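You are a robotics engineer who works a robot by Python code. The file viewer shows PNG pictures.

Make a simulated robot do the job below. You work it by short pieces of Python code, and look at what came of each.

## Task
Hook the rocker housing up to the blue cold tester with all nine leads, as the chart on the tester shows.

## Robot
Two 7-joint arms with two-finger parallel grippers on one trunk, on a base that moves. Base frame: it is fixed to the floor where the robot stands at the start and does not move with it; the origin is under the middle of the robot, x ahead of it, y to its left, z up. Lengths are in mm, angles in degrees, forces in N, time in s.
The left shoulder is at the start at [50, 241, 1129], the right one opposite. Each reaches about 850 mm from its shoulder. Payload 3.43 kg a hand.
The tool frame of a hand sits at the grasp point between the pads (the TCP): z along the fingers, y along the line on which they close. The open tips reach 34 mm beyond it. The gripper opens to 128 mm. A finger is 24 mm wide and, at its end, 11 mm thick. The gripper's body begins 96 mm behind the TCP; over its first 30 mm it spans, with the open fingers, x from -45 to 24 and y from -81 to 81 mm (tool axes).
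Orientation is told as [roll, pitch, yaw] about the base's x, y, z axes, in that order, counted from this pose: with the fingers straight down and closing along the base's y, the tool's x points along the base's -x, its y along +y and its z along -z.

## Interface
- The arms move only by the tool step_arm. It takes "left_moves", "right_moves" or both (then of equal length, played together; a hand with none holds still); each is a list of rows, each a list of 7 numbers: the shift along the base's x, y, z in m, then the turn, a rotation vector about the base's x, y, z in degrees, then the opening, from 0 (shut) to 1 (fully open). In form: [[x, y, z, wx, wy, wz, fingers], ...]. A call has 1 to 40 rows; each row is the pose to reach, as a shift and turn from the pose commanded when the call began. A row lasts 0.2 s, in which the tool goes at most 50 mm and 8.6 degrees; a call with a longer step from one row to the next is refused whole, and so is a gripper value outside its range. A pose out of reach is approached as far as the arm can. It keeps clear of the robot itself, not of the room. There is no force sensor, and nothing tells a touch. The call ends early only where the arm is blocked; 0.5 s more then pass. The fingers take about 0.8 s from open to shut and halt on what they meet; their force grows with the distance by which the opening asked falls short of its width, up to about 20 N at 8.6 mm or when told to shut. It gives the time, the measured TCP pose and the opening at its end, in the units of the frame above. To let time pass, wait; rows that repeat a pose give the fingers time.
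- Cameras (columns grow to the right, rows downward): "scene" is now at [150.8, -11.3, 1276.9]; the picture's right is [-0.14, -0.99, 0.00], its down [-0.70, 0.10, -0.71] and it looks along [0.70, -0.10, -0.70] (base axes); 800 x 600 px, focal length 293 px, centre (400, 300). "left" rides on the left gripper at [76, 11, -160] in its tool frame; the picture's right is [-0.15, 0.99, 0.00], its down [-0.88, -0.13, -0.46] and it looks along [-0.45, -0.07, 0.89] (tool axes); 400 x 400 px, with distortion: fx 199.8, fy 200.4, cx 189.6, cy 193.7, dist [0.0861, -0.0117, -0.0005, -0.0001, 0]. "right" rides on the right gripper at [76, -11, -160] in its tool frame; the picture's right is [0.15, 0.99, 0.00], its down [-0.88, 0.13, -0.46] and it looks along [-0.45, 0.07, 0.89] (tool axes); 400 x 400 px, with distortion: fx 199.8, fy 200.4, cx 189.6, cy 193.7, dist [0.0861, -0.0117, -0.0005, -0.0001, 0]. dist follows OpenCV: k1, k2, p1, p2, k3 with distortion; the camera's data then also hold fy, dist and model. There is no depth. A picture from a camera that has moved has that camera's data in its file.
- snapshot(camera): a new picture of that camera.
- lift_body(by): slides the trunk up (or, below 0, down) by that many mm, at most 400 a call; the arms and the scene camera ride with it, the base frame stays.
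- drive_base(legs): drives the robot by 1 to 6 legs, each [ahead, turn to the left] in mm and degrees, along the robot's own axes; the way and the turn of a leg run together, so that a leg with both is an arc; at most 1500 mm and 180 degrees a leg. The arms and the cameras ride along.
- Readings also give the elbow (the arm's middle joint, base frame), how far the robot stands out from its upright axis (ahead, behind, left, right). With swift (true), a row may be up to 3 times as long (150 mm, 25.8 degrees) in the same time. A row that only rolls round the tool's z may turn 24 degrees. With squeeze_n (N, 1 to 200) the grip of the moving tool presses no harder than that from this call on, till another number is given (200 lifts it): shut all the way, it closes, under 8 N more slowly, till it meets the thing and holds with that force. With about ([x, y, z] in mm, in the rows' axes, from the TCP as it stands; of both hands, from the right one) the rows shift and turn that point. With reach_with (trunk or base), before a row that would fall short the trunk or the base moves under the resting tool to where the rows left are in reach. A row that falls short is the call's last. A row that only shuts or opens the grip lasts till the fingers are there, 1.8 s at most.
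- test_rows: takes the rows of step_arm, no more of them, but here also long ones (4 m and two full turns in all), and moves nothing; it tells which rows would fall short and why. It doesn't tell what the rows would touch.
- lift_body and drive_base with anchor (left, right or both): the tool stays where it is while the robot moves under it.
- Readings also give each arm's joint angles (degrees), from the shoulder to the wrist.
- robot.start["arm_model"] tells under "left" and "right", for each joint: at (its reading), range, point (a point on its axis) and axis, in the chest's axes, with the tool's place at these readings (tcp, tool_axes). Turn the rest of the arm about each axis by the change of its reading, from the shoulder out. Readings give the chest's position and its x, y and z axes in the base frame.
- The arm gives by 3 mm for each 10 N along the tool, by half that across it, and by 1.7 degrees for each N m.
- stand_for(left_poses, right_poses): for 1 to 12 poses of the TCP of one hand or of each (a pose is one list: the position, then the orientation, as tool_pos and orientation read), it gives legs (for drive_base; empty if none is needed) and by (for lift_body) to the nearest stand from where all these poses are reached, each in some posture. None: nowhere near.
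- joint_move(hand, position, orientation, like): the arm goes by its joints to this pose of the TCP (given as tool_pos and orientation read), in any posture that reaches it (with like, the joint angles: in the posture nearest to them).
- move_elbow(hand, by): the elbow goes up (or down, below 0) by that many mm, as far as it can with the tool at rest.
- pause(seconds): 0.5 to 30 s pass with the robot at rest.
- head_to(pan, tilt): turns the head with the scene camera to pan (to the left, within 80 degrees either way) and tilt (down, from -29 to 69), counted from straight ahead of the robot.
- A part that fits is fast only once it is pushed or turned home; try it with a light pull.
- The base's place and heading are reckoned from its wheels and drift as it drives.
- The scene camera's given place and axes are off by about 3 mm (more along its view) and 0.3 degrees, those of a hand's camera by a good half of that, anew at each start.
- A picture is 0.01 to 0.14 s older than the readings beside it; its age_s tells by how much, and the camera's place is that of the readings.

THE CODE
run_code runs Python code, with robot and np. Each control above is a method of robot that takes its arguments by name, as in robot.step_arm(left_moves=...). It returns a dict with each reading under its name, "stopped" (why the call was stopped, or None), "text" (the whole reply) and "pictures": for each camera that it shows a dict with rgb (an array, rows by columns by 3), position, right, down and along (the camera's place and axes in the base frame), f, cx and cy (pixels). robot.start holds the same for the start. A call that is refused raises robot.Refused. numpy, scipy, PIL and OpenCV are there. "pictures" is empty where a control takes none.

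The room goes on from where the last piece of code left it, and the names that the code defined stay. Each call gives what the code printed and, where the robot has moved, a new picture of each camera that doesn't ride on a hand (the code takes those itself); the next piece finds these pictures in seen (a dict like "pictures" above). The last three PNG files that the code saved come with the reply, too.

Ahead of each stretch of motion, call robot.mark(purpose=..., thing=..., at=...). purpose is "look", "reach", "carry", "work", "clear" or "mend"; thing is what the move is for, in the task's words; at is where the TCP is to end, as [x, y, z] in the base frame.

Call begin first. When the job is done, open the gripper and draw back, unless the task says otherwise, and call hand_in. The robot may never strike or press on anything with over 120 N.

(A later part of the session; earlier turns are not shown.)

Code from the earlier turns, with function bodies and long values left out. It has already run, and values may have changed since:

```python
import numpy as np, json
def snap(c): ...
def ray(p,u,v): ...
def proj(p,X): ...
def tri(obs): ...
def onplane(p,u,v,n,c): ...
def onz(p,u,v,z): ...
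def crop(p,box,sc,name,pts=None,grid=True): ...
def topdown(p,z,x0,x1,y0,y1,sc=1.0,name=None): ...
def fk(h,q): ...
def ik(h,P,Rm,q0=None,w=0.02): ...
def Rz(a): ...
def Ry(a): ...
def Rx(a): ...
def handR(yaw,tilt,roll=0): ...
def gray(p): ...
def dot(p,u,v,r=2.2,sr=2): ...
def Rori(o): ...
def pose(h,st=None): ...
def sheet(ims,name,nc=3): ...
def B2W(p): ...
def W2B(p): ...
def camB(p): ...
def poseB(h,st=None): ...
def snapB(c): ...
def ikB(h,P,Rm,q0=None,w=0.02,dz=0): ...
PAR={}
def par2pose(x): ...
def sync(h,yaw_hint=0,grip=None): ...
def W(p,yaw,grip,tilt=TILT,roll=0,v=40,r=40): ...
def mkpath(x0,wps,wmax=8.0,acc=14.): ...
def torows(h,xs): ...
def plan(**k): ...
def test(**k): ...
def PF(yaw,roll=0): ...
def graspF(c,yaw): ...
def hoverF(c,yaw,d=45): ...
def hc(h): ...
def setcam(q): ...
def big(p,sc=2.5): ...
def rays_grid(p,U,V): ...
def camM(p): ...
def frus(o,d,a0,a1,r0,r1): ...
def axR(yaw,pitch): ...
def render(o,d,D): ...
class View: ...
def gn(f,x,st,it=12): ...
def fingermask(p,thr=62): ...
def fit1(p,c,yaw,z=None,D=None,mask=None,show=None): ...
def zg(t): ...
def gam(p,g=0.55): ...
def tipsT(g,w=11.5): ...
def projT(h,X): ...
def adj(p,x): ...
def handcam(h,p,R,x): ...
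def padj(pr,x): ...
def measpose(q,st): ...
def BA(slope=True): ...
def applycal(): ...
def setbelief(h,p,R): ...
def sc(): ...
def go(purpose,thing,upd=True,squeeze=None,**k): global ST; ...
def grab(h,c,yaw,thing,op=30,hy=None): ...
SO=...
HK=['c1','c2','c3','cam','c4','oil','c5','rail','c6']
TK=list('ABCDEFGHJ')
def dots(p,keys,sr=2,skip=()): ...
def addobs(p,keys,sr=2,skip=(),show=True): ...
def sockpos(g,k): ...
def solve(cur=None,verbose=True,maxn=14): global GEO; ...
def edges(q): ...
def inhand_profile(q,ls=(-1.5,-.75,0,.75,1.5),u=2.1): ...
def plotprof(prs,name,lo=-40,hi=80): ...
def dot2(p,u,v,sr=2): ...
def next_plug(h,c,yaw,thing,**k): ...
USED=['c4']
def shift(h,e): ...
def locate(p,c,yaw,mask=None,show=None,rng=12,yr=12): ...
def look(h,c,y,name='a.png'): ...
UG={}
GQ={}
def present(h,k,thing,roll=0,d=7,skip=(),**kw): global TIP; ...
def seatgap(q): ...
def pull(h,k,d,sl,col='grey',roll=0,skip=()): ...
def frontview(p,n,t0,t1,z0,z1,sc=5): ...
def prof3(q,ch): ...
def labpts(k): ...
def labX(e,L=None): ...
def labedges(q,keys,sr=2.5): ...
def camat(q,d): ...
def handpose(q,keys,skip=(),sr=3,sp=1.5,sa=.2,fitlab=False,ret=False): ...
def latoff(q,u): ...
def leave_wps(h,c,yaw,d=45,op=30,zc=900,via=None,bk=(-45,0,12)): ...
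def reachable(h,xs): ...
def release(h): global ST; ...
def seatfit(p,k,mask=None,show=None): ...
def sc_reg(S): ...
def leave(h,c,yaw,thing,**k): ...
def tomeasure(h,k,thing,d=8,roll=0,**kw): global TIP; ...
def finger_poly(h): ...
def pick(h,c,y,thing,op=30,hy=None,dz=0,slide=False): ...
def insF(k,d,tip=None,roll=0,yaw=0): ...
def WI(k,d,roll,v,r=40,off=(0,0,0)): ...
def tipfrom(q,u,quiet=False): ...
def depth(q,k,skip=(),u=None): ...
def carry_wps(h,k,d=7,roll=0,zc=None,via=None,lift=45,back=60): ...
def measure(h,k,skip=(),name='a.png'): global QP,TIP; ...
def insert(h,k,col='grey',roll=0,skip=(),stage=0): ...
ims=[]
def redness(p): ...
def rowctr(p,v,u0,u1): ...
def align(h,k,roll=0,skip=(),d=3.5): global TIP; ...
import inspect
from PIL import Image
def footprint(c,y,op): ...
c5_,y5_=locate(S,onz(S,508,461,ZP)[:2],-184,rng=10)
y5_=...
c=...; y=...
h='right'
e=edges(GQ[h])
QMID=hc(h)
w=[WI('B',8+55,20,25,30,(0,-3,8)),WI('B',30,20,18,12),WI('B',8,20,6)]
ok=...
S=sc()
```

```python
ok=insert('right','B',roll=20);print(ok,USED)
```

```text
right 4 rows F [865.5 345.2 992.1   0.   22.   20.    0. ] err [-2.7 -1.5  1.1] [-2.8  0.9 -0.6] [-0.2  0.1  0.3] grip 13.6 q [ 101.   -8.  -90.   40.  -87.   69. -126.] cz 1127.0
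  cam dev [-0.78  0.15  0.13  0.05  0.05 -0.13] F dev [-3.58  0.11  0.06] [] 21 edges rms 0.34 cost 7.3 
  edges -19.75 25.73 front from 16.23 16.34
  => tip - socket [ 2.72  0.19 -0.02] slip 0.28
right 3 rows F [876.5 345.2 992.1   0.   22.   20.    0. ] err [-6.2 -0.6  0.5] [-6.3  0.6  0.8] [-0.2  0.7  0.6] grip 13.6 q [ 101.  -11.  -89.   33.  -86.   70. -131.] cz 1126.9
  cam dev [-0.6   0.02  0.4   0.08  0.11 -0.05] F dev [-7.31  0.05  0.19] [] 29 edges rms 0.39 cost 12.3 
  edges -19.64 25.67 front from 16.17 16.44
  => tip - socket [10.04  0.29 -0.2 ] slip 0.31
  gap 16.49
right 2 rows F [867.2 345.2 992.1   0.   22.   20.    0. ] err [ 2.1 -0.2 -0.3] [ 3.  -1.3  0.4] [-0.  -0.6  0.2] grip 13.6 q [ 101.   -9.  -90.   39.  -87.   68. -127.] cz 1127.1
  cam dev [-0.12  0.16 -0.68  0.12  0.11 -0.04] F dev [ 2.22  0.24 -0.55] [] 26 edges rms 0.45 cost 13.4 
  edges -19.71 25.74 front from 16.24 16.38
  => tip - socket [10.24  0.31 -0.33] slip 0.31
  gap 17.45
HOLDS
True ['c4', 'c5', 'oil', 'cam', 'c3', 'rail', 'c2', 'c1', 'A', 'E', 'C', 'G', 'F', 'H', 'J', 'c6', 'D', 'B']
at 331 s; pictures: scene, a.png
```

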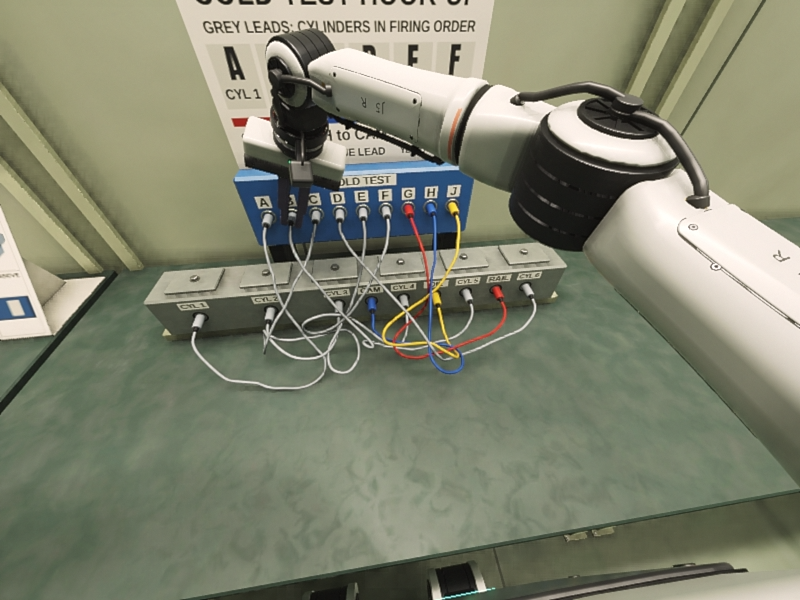

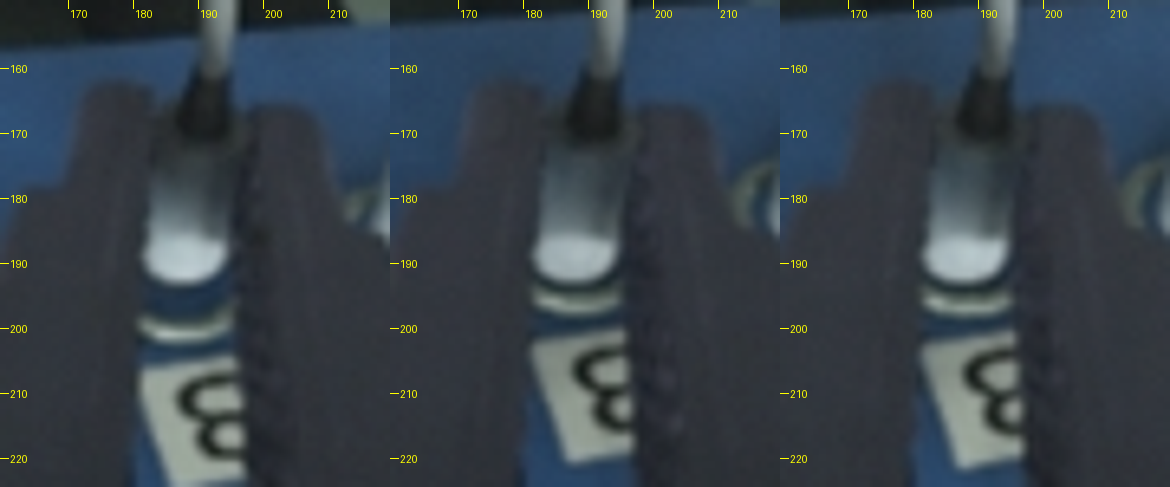

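```python
release('right')
q=hc('right');QB=q
r=handpose(q,TK,USED,ret=True,sp=1.)
for k in 'BD': print(k,seatfit(r[1],k,fingermask(r[1]) if k=='B' else None))
crop(gam(q,.8),(10,140,260,240),6,'b.png')
```

```text
cam dev [ 0.1  -0.87 -0.11 -0.23  0.06  0.05] F dev [ 0.06 -0.98 -0.17] [] 23 edges rms 0.21 cost 10.6 
B (array([-0.03,  0.02, -9.86,  0.09,  0.28]), np.float64(11.8))
D (array([-0.08,  0.12,  1.89,  0.06,  0.07]), np.float64(6.2))
at 332 s; pictures: scene, b.png
```

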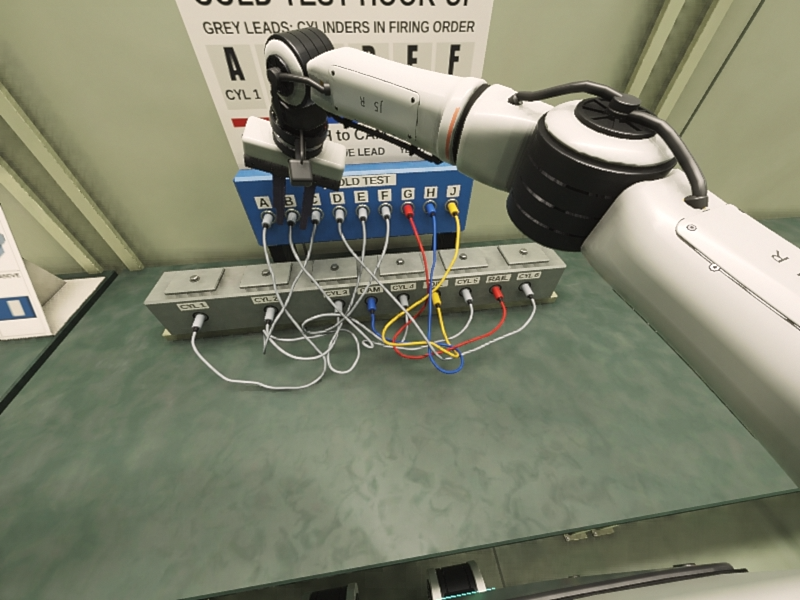

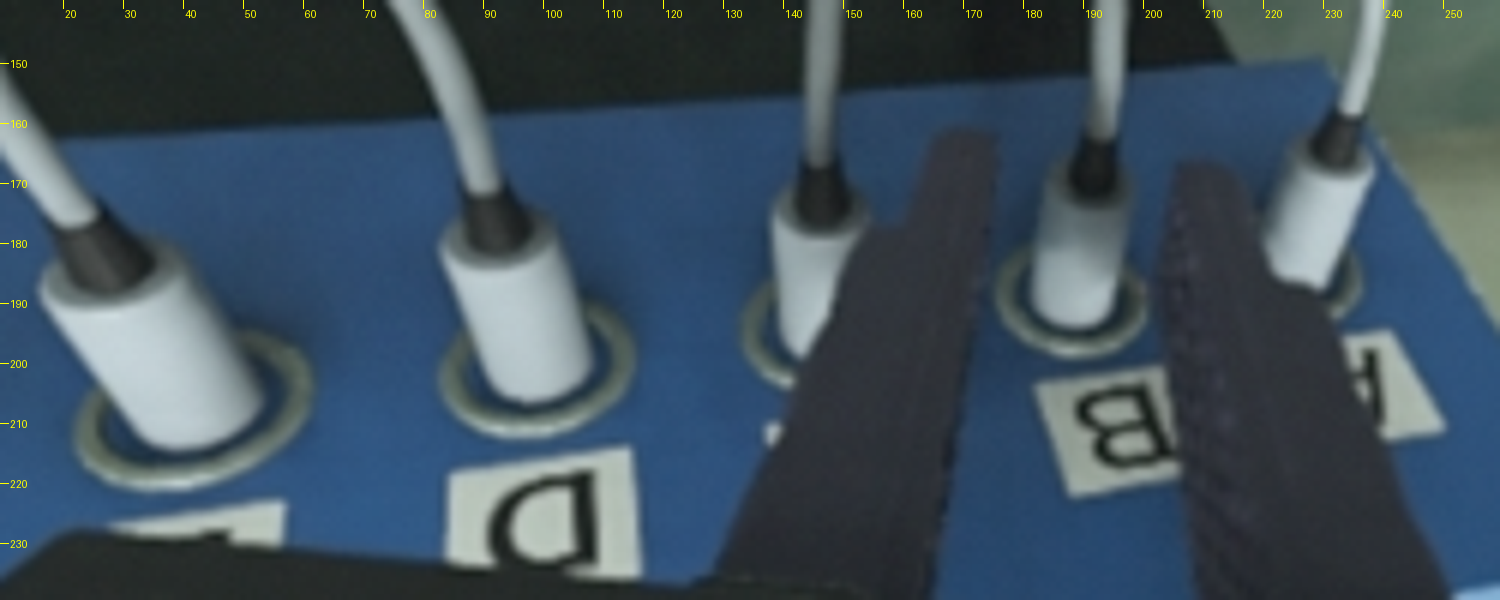

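```python
x=PAR['right'].copy();R=handR(*x[3:6]);a=x[:3]-38*R[:,2]
w=[W(a,0,28,roll=x[5],v=25,r=20),W(a+[-55,-25,14],0,34,roll=x[5]*.85,r=50),W([735,60,1055],0,100)]
if reachable('right',plan(right=w)['right']): go('clear','hooked-up leads',right=w)
q=hc('right');QR=q
Image.fromarray(gam(q,.8)['rgb'][:280]).resize((1800,1260),Image.BICUBIC).save('r.png')
r=handpose(q,HK,USED,ret=True,sp=1.)
cam=q if r is None else r[1]
for k in ['cam','c4','oil','c5','rail','c6']+list('DEFGHJ'):
    try: print(k,proj(cam,SO[k]).round(),seatfit(cam,k))
    except Exception as e: print(k,e)
```

```text
right 11 rows F [ 735.   60. 1055.    0.   22.    0.  100.] err [-0.4 -0.1 -1.9] [ 1.  -0.  -2.7] [-0.4 -0.3  0. ] grip 103.5 q [ 118.   38.  -94.  100.  -86.   89. -118.] cz 1125.3
  cam dev [-1.08 -0.21 -0.24 -0.08 -0.29  0.07] F dev [-0.92 -0.24 -0.17] [] 128 edges rms 0.23 cost 26.6 
cam [271. 130.] (array([-1.41, -4.62, -2.44, -0.01,  0.16]), np.float64(17.4))
c4 [237. 125.] (array([ 0.03,  0.32, -0.04,  0.08,  0.07]), np.float64(8.3))
oil [203. 120.] (array([ 0.2 , -1.2 ,  0.93, -0.63, -0.06]), np.float64(7.8))
c5 [167. 114.] (array([ 0.22, -0.69, -0.24, -0.19, -0.05]), np.float64(7.4))
rail [131. 108.] (array([-0.35, -1.25,  0.82, -0.11,  0.01]), np.float64(7.4))
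c6 [ 93. 101.] (array([-0.4 , -1.49,  1.54, -0.15,  0.19]), np.float64(8.5))
D [287. 226.] (array([ 0.68, -0.58,  0.44,  0.08,  0.09]), np.float64(3.7))
E [263. 223.] (array([ 0.32,  0.12,  0.06, -0.01, -0.01]), np.float64(2.0))
F [239. 220.] (array([-0.33,  0.51, -0.24,  0.31,  0.19]), np.float64(6.5))
G [215. 217.] (array([0.45, 0.75, 1.1 , 0.02, 0.01]), np.float64(4.7))
H [191. 214.] (array([-0.39, -0.4 , -0.43,  0.  , -0.02]), np.float64(4.7))
J [167. 211.] (array([ 0.07, -0.69,  2.84, -0.39,  0.14]), np.float64(7.5))
at 335 s; pictures: scene, r.png
```

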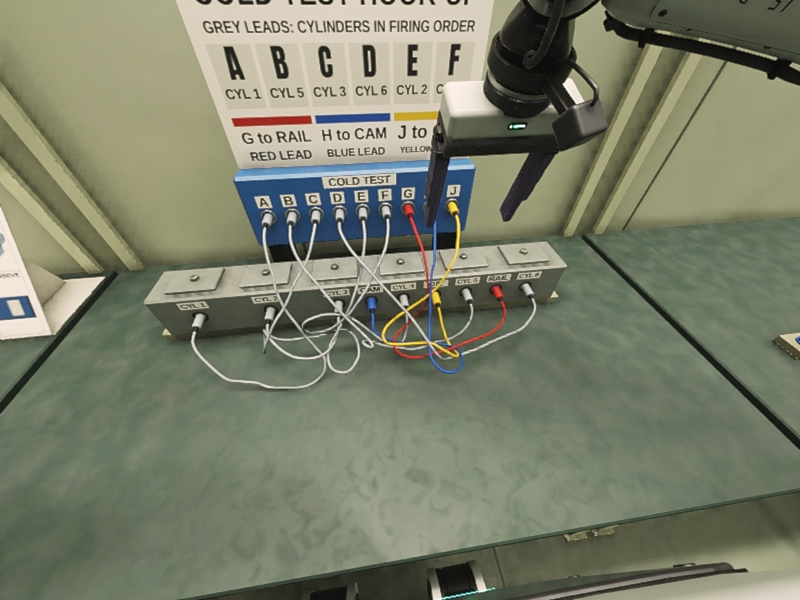

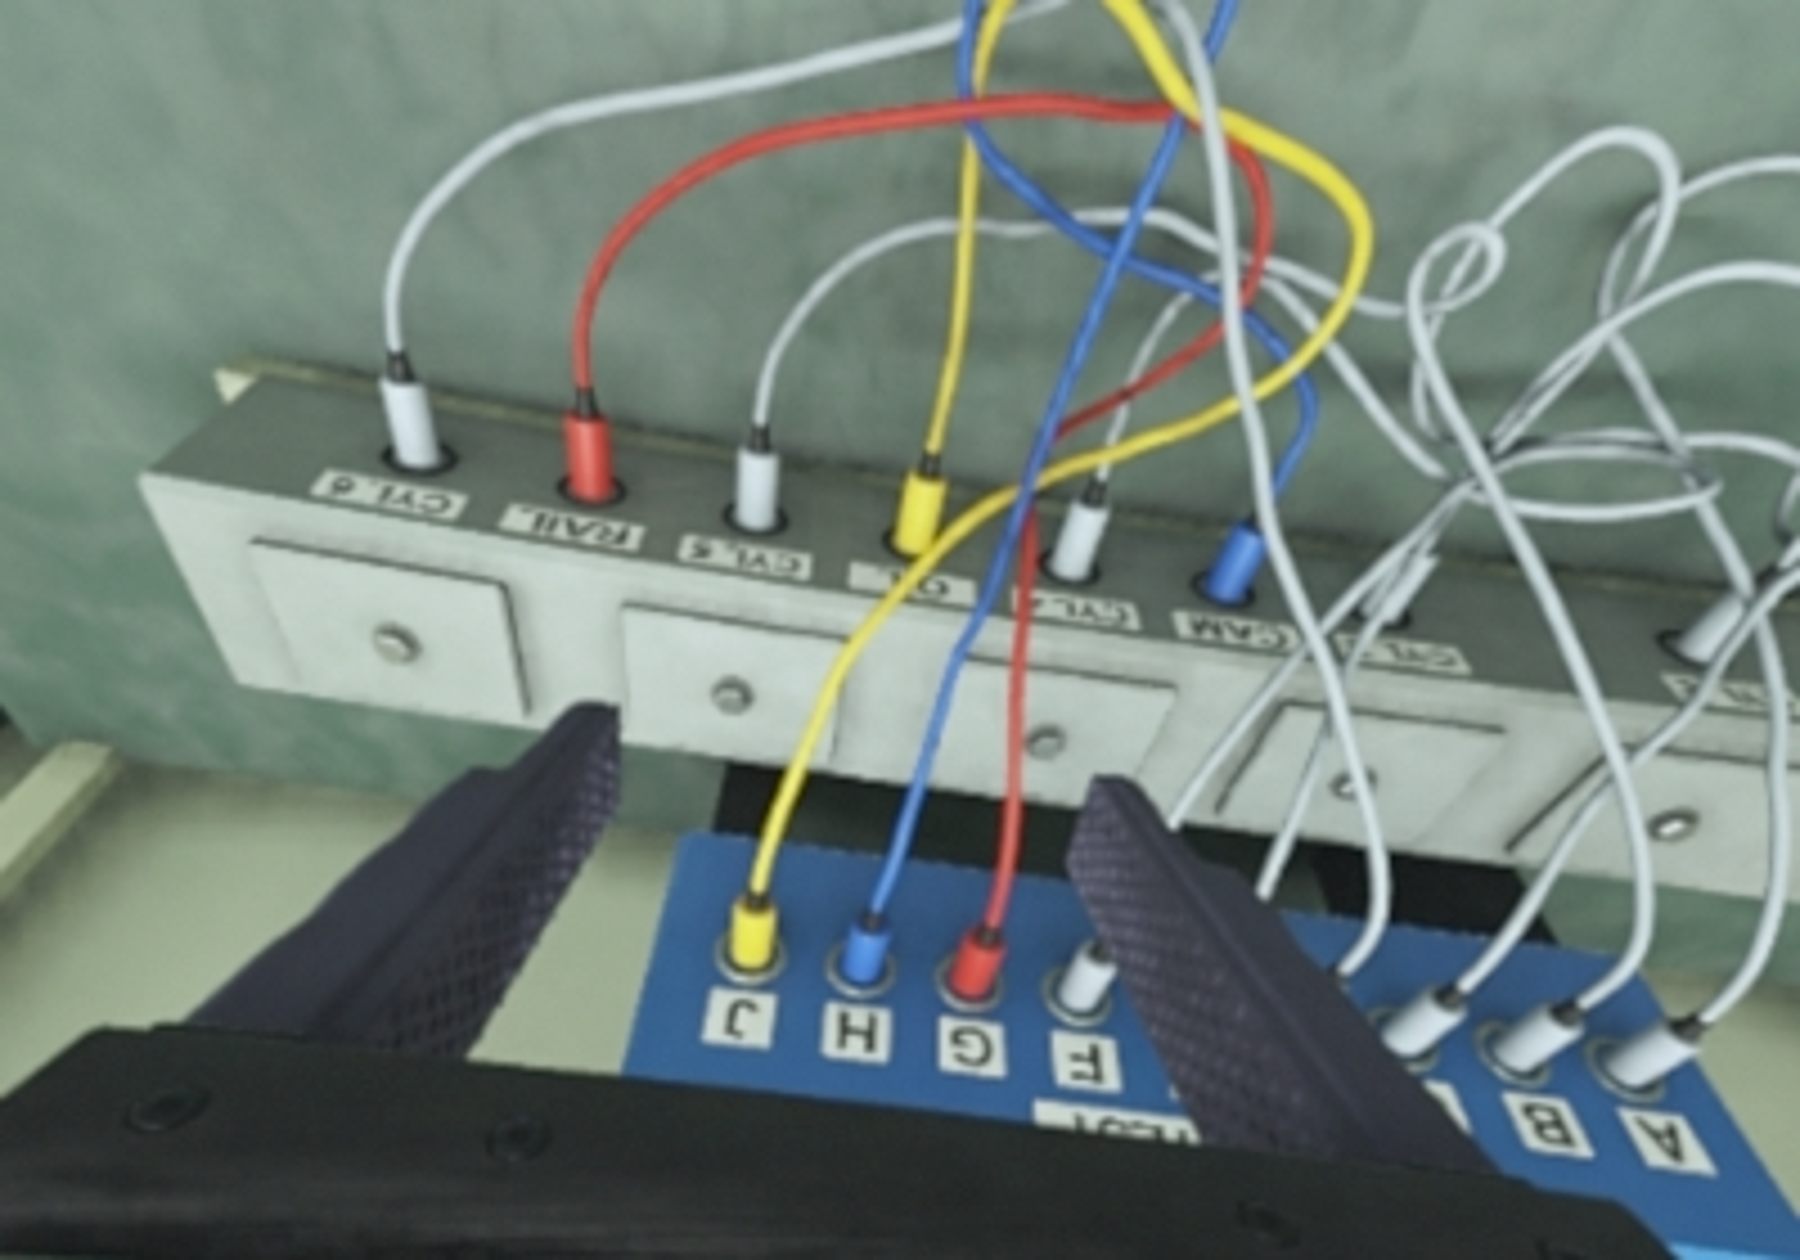

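```python
w=[W([560,-220,1000],0,100)]
if reachable('right',plan(right=w)['right']): go('clear','hooked-up leads',right=w)
Ss=[sc() for i in range(5)];S=sc_reg(dict(Ss[0],rgb=np.mean([s['rgb'] for s in Ss],0).astype(np.uint8)))
print('scene',[(k,float(seatfit(S,k)[0][0])) for k in HK+list(TK)])
r=handpose(QMID,HK,USED,ret=True,sp=1.);cam=QMID if r is None else r[1]
print('hand, before the last plug',[(k,float(seatfit(cam,k)[0][0])) for k in ['c1','c2','c3','cam']])
crop(gam(S,.9),(160,60,580,410),4.5,'s.png')
Image.fromarray(gam(hc('left'),.8)['rgb'][:280]).resize((1600,1120),Image.BICUBIC).save('l.png')
```

```text
right 11 rows F [ 560. -220. 1000.    0.   22.    0.  100.] err [-1.9 -3.5  2.1] [-0.7 -0.9  1.1] [0.3 0.2 0.2] grip 100.5 q [ 121.  102.  -89.  126.  -86.   99. -156.] cz 1126.8
scene [('c1', 0.4), ('c2', 1.2), ('c3', 0.85), ('cam', -0.31), ('c4', 1.42), ('oil', -1.74), ('c5', -0.21), ('rail', -1.43), ('c6', -0.21), ('A', -0.34), ('B', 0.3), ('C', -0.48), ('D', 0.39), ('E', 0.0), ('F', 0.06), ('G', -1.77), ('H', -2.24), ('J', -1.39)]
  cam dev [-0.69  0.58 -0.29  0.05 -0.15 -0.12] F dev [-0.6   0.58 -0.25] [] 100 edges rms 0.18 cost 15.0 
hand, before the last plug [('c1', -0.28), ('c2', -0.02), ('c3', 0.32), ('cam', -2.71)]
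at 337 s; pictures: scene, s.png, l.png
```

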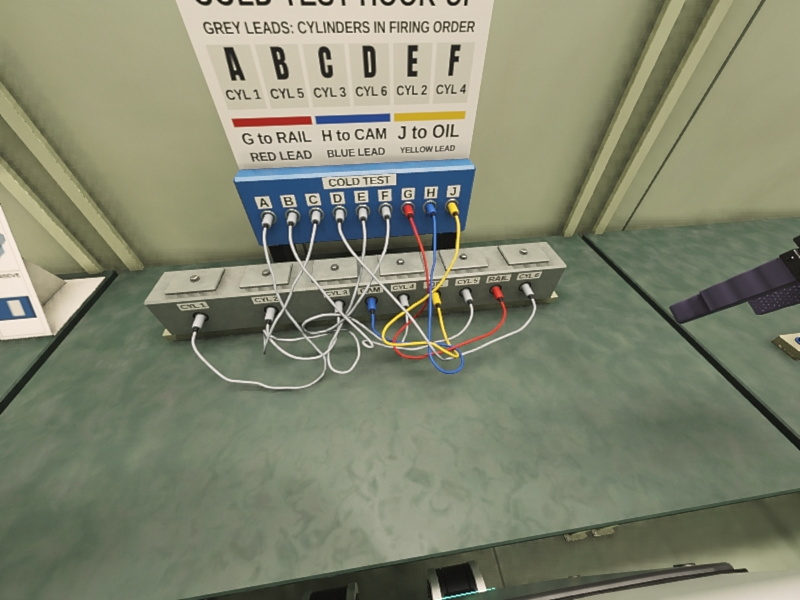

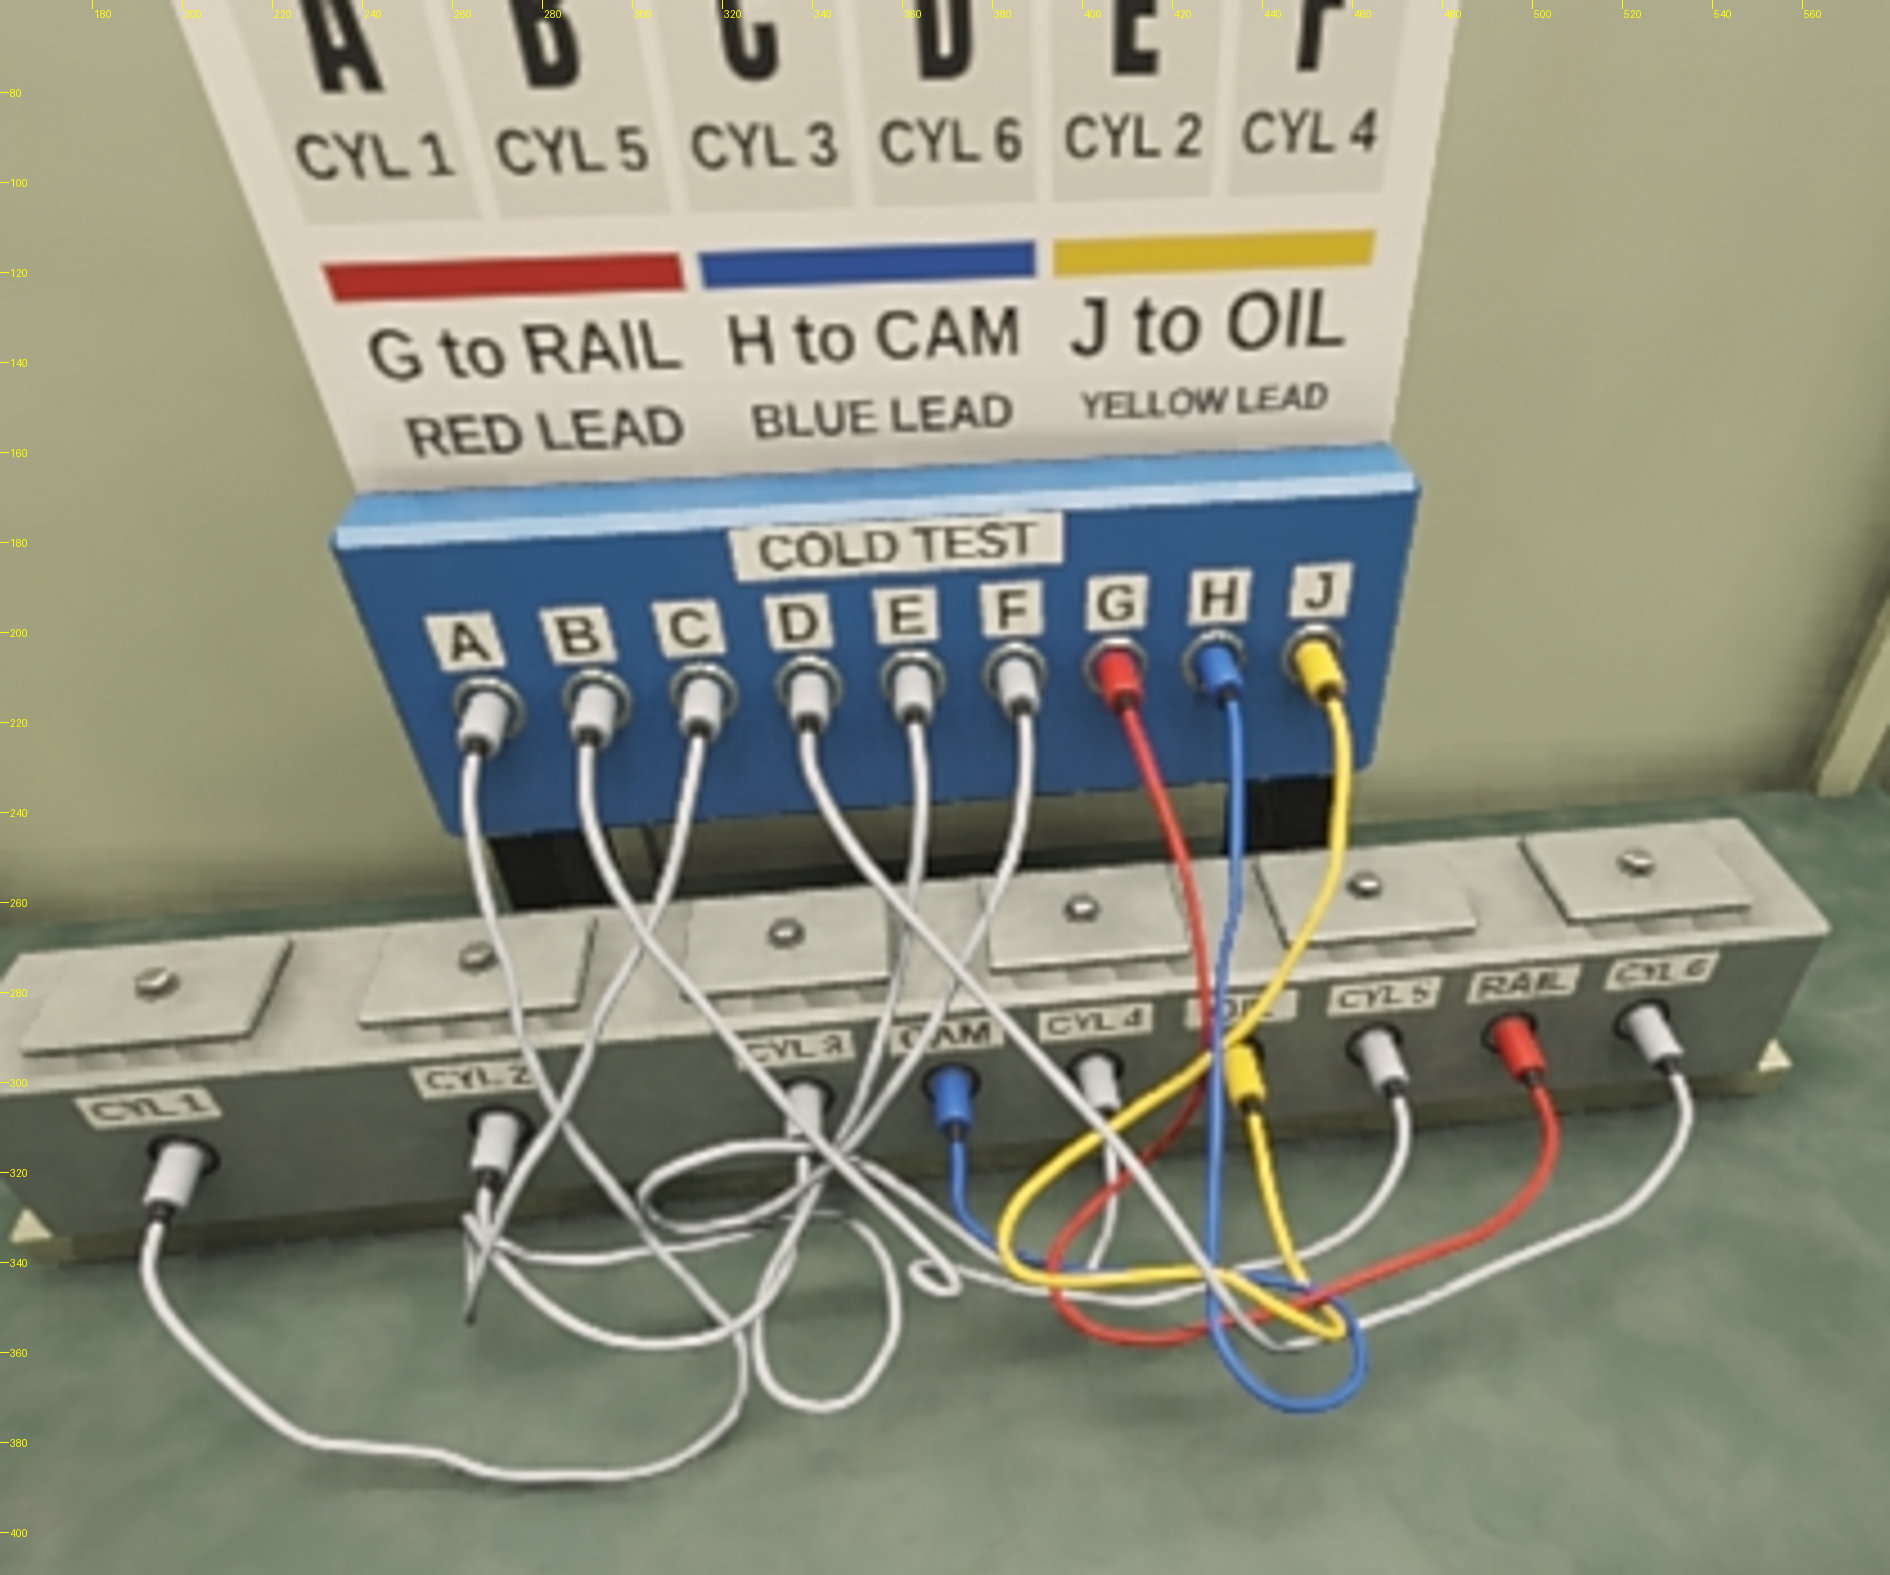

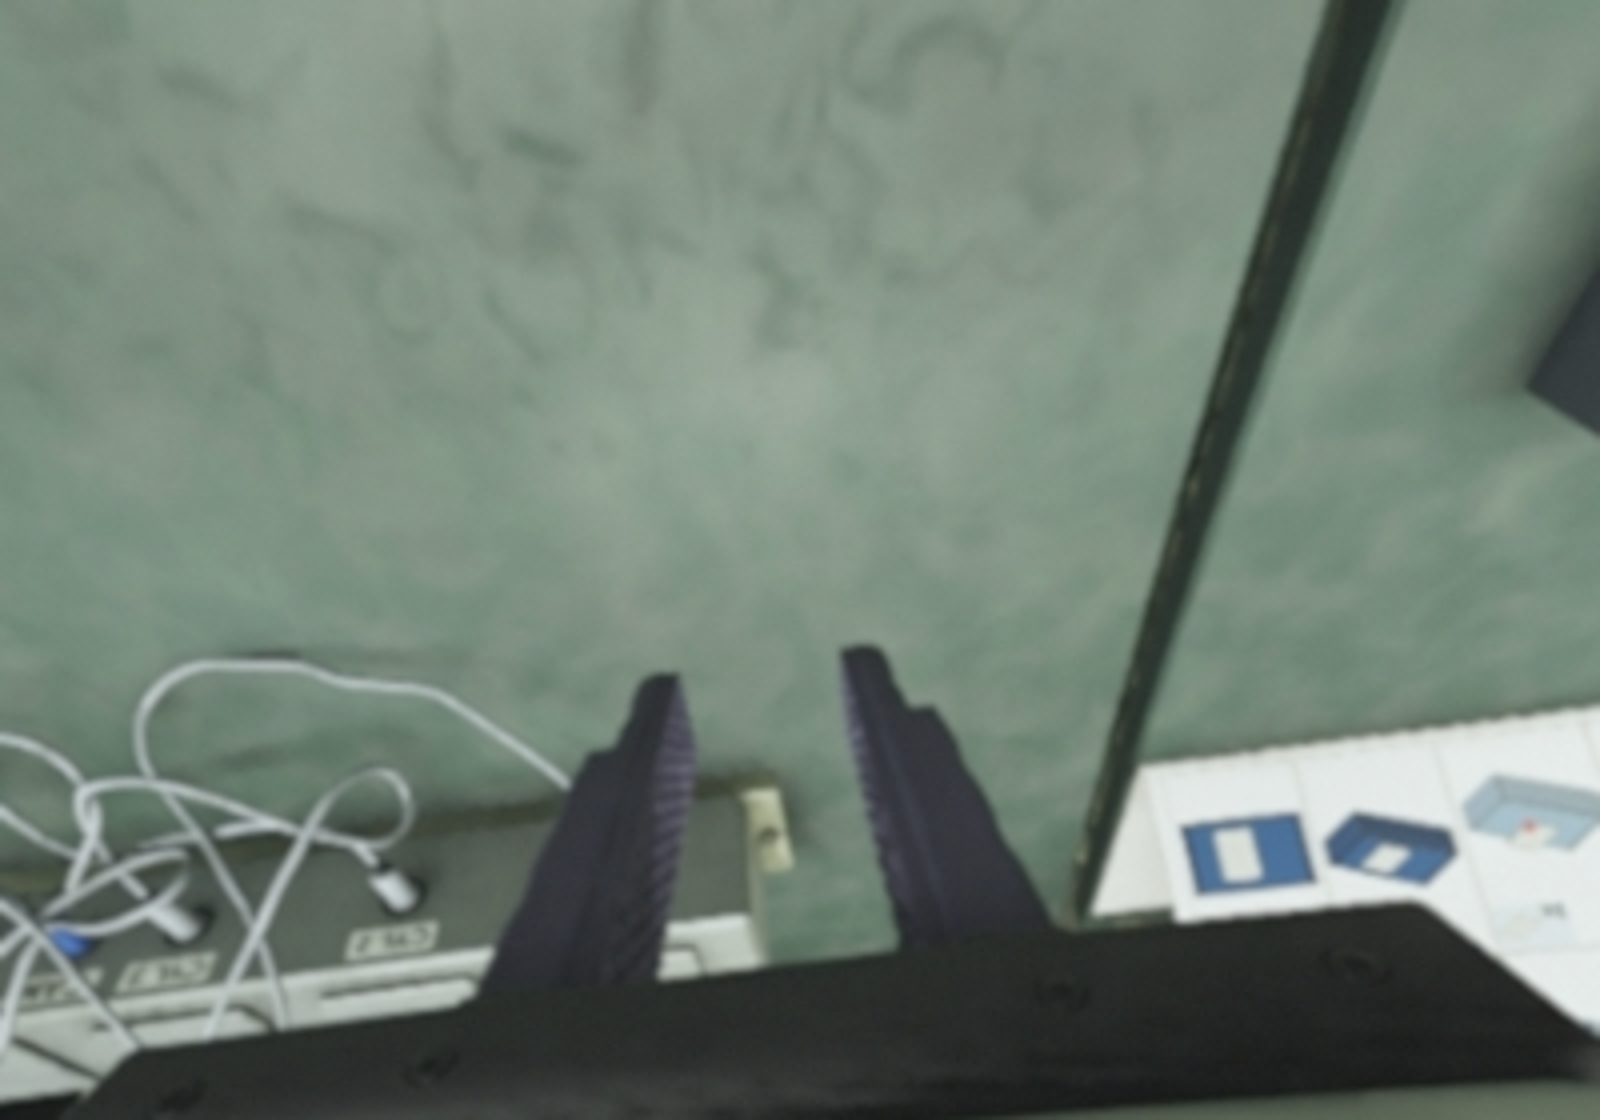

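```python
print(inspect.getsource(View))
def outline(k,d=0):
    th=np.linspace(0,2*np.pi,12,endpoint=False)
    return np.array([SO[k]+[-a-d,7*np.cos(t),7*np.sin(t)] for a in(0,28.4) for t in th]+[SO[k]+[-38-d,0,0]])
ims=[]
for q in (QR,QMID):
    r=handpose(q,HK,USED,ret=True,sp=1.);cam=r[1]
    for k in ('cam','c3' if q is QMID else 'rail'):
        u,v=np.ravel(proj(cam,SO[k]-[18,0,0]))[:2].round().astype(int)
        ims.append(crop(gam(q,.8),(u-18,v-20,u+18,v+20),12,None,proj(cam,outline(k))))
for k in ('cam','rail','c4','c6'):
    u,v=np.ravel(proj(S,SO[k]-[18,0,0]))[:2].round().astype(int)
    ims.append(crop(gam(S,.8),(u-13,v-15,u+14,v+15),16,None,proj(S,outline(k))))
sheet(ims,'a.png',4)
```

```text
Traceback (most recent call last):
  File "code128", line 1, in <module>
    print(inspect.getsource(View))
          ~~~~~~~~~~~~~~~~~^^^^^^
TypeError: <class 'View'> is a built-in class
at 337 s; pictures: none, as the robot has not moved
```

```python
def outline(k,d=0):
    th=np.linspace(0,2*np.pi,8,endpoint=False)
    return np.array([SO[k]+[-a-d,7*np.cos(t),7*np.sin(t)] for a in(0,28.4) for t in th]+[SO[k]+[-38-d,0,0]])
ims=[]
for q in (QR,QMID):
    r=handpose(q,HK,USED,ret=True,sp=1.);cam=r[1]
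    for k in ('cam','c3' if q is QMID else 'rail'):
        u,v=np.ravel(proj(cam,SO[k]-[18,0,0]))[:2].round().astype(int)
        ims.append(crop(gam(q,.8),(u-18,v-20,u+18,v+20),12,None,proj(cam,outline(k))))
for k in ('cam','rail','c4','c6'):
    u,v=np.ravel(proj(S,SO[k]-[18,0,0]))[:2].round().astype(int)
    ims.append(crop(gam(S,.8),(u-13,v-15,u+14,v+15),16,None,proj(S,outline(k))))
sheet(ims,'a.png',4)
```

```text
cam dev [-1.08 -0.21 -0.24 -0.08 -0.29  0.07] F dev [-0.92 -0.24 -0.17] [] 128 edges rms 0.23 cost 26.6 
  cam dev [-0.69  0.58 -0.29  0.05 -0.15 -0.12] F dev [-0.6   0.58 -0.25] [] 100 edges rms 0.18 cost 15.0
at 337 s; pictures: a.png
```

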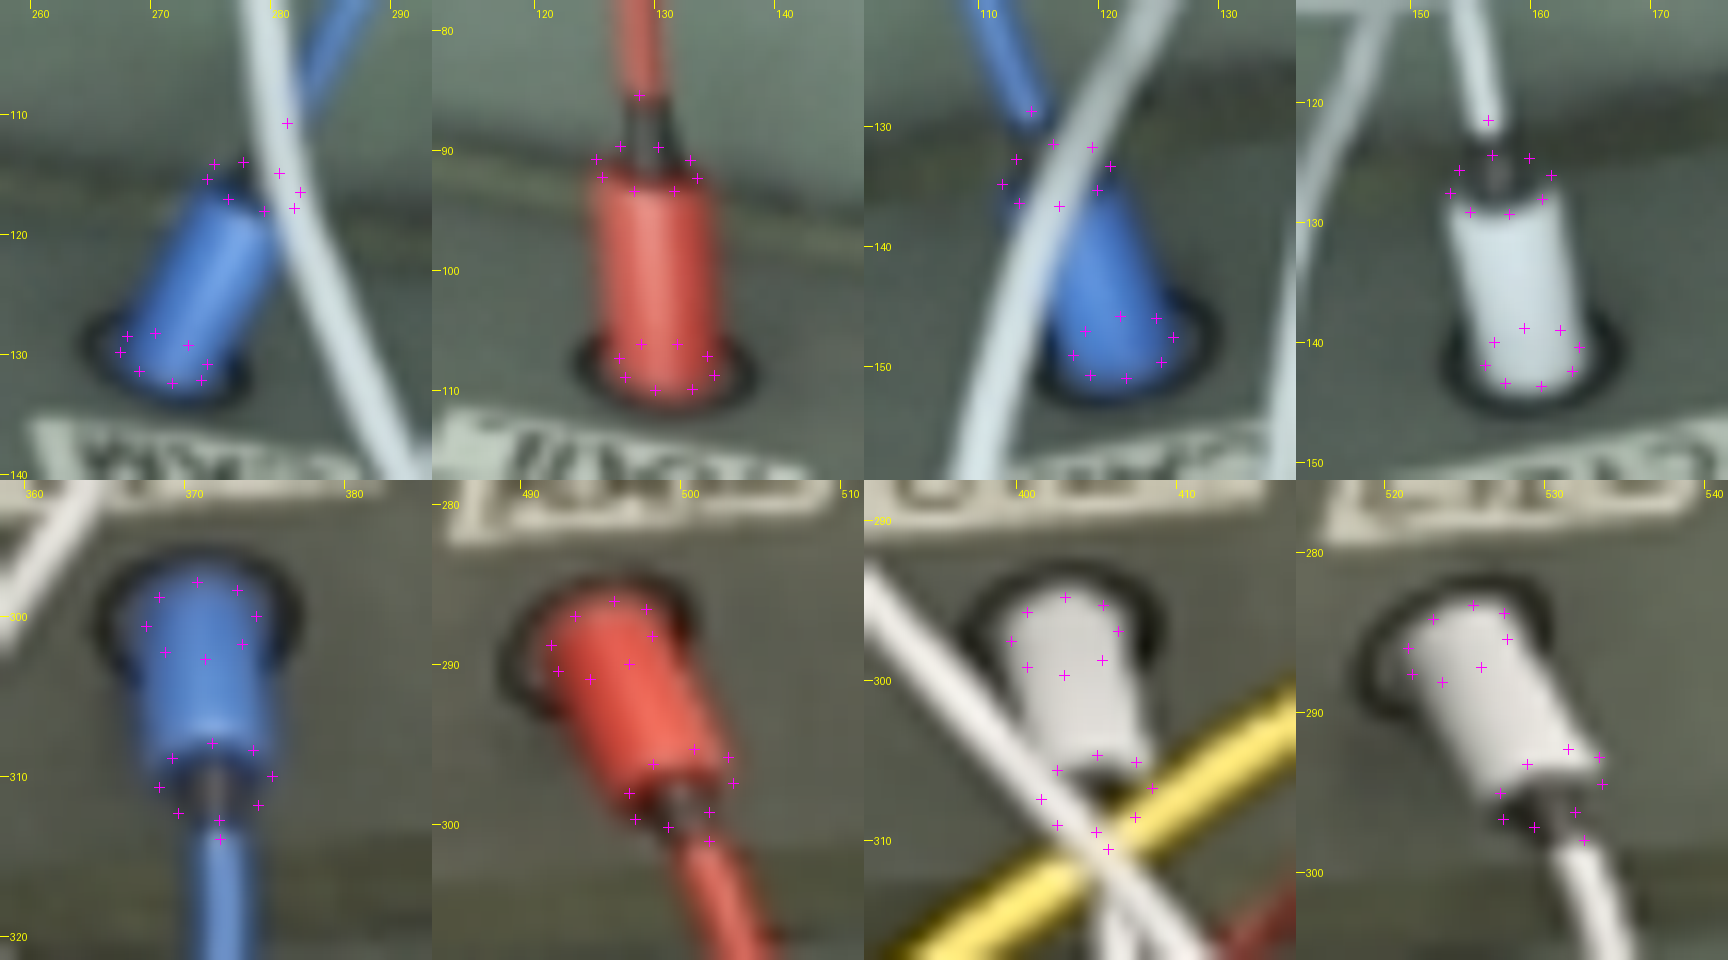

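Request:
hand_in()

```text
Handed in.
```

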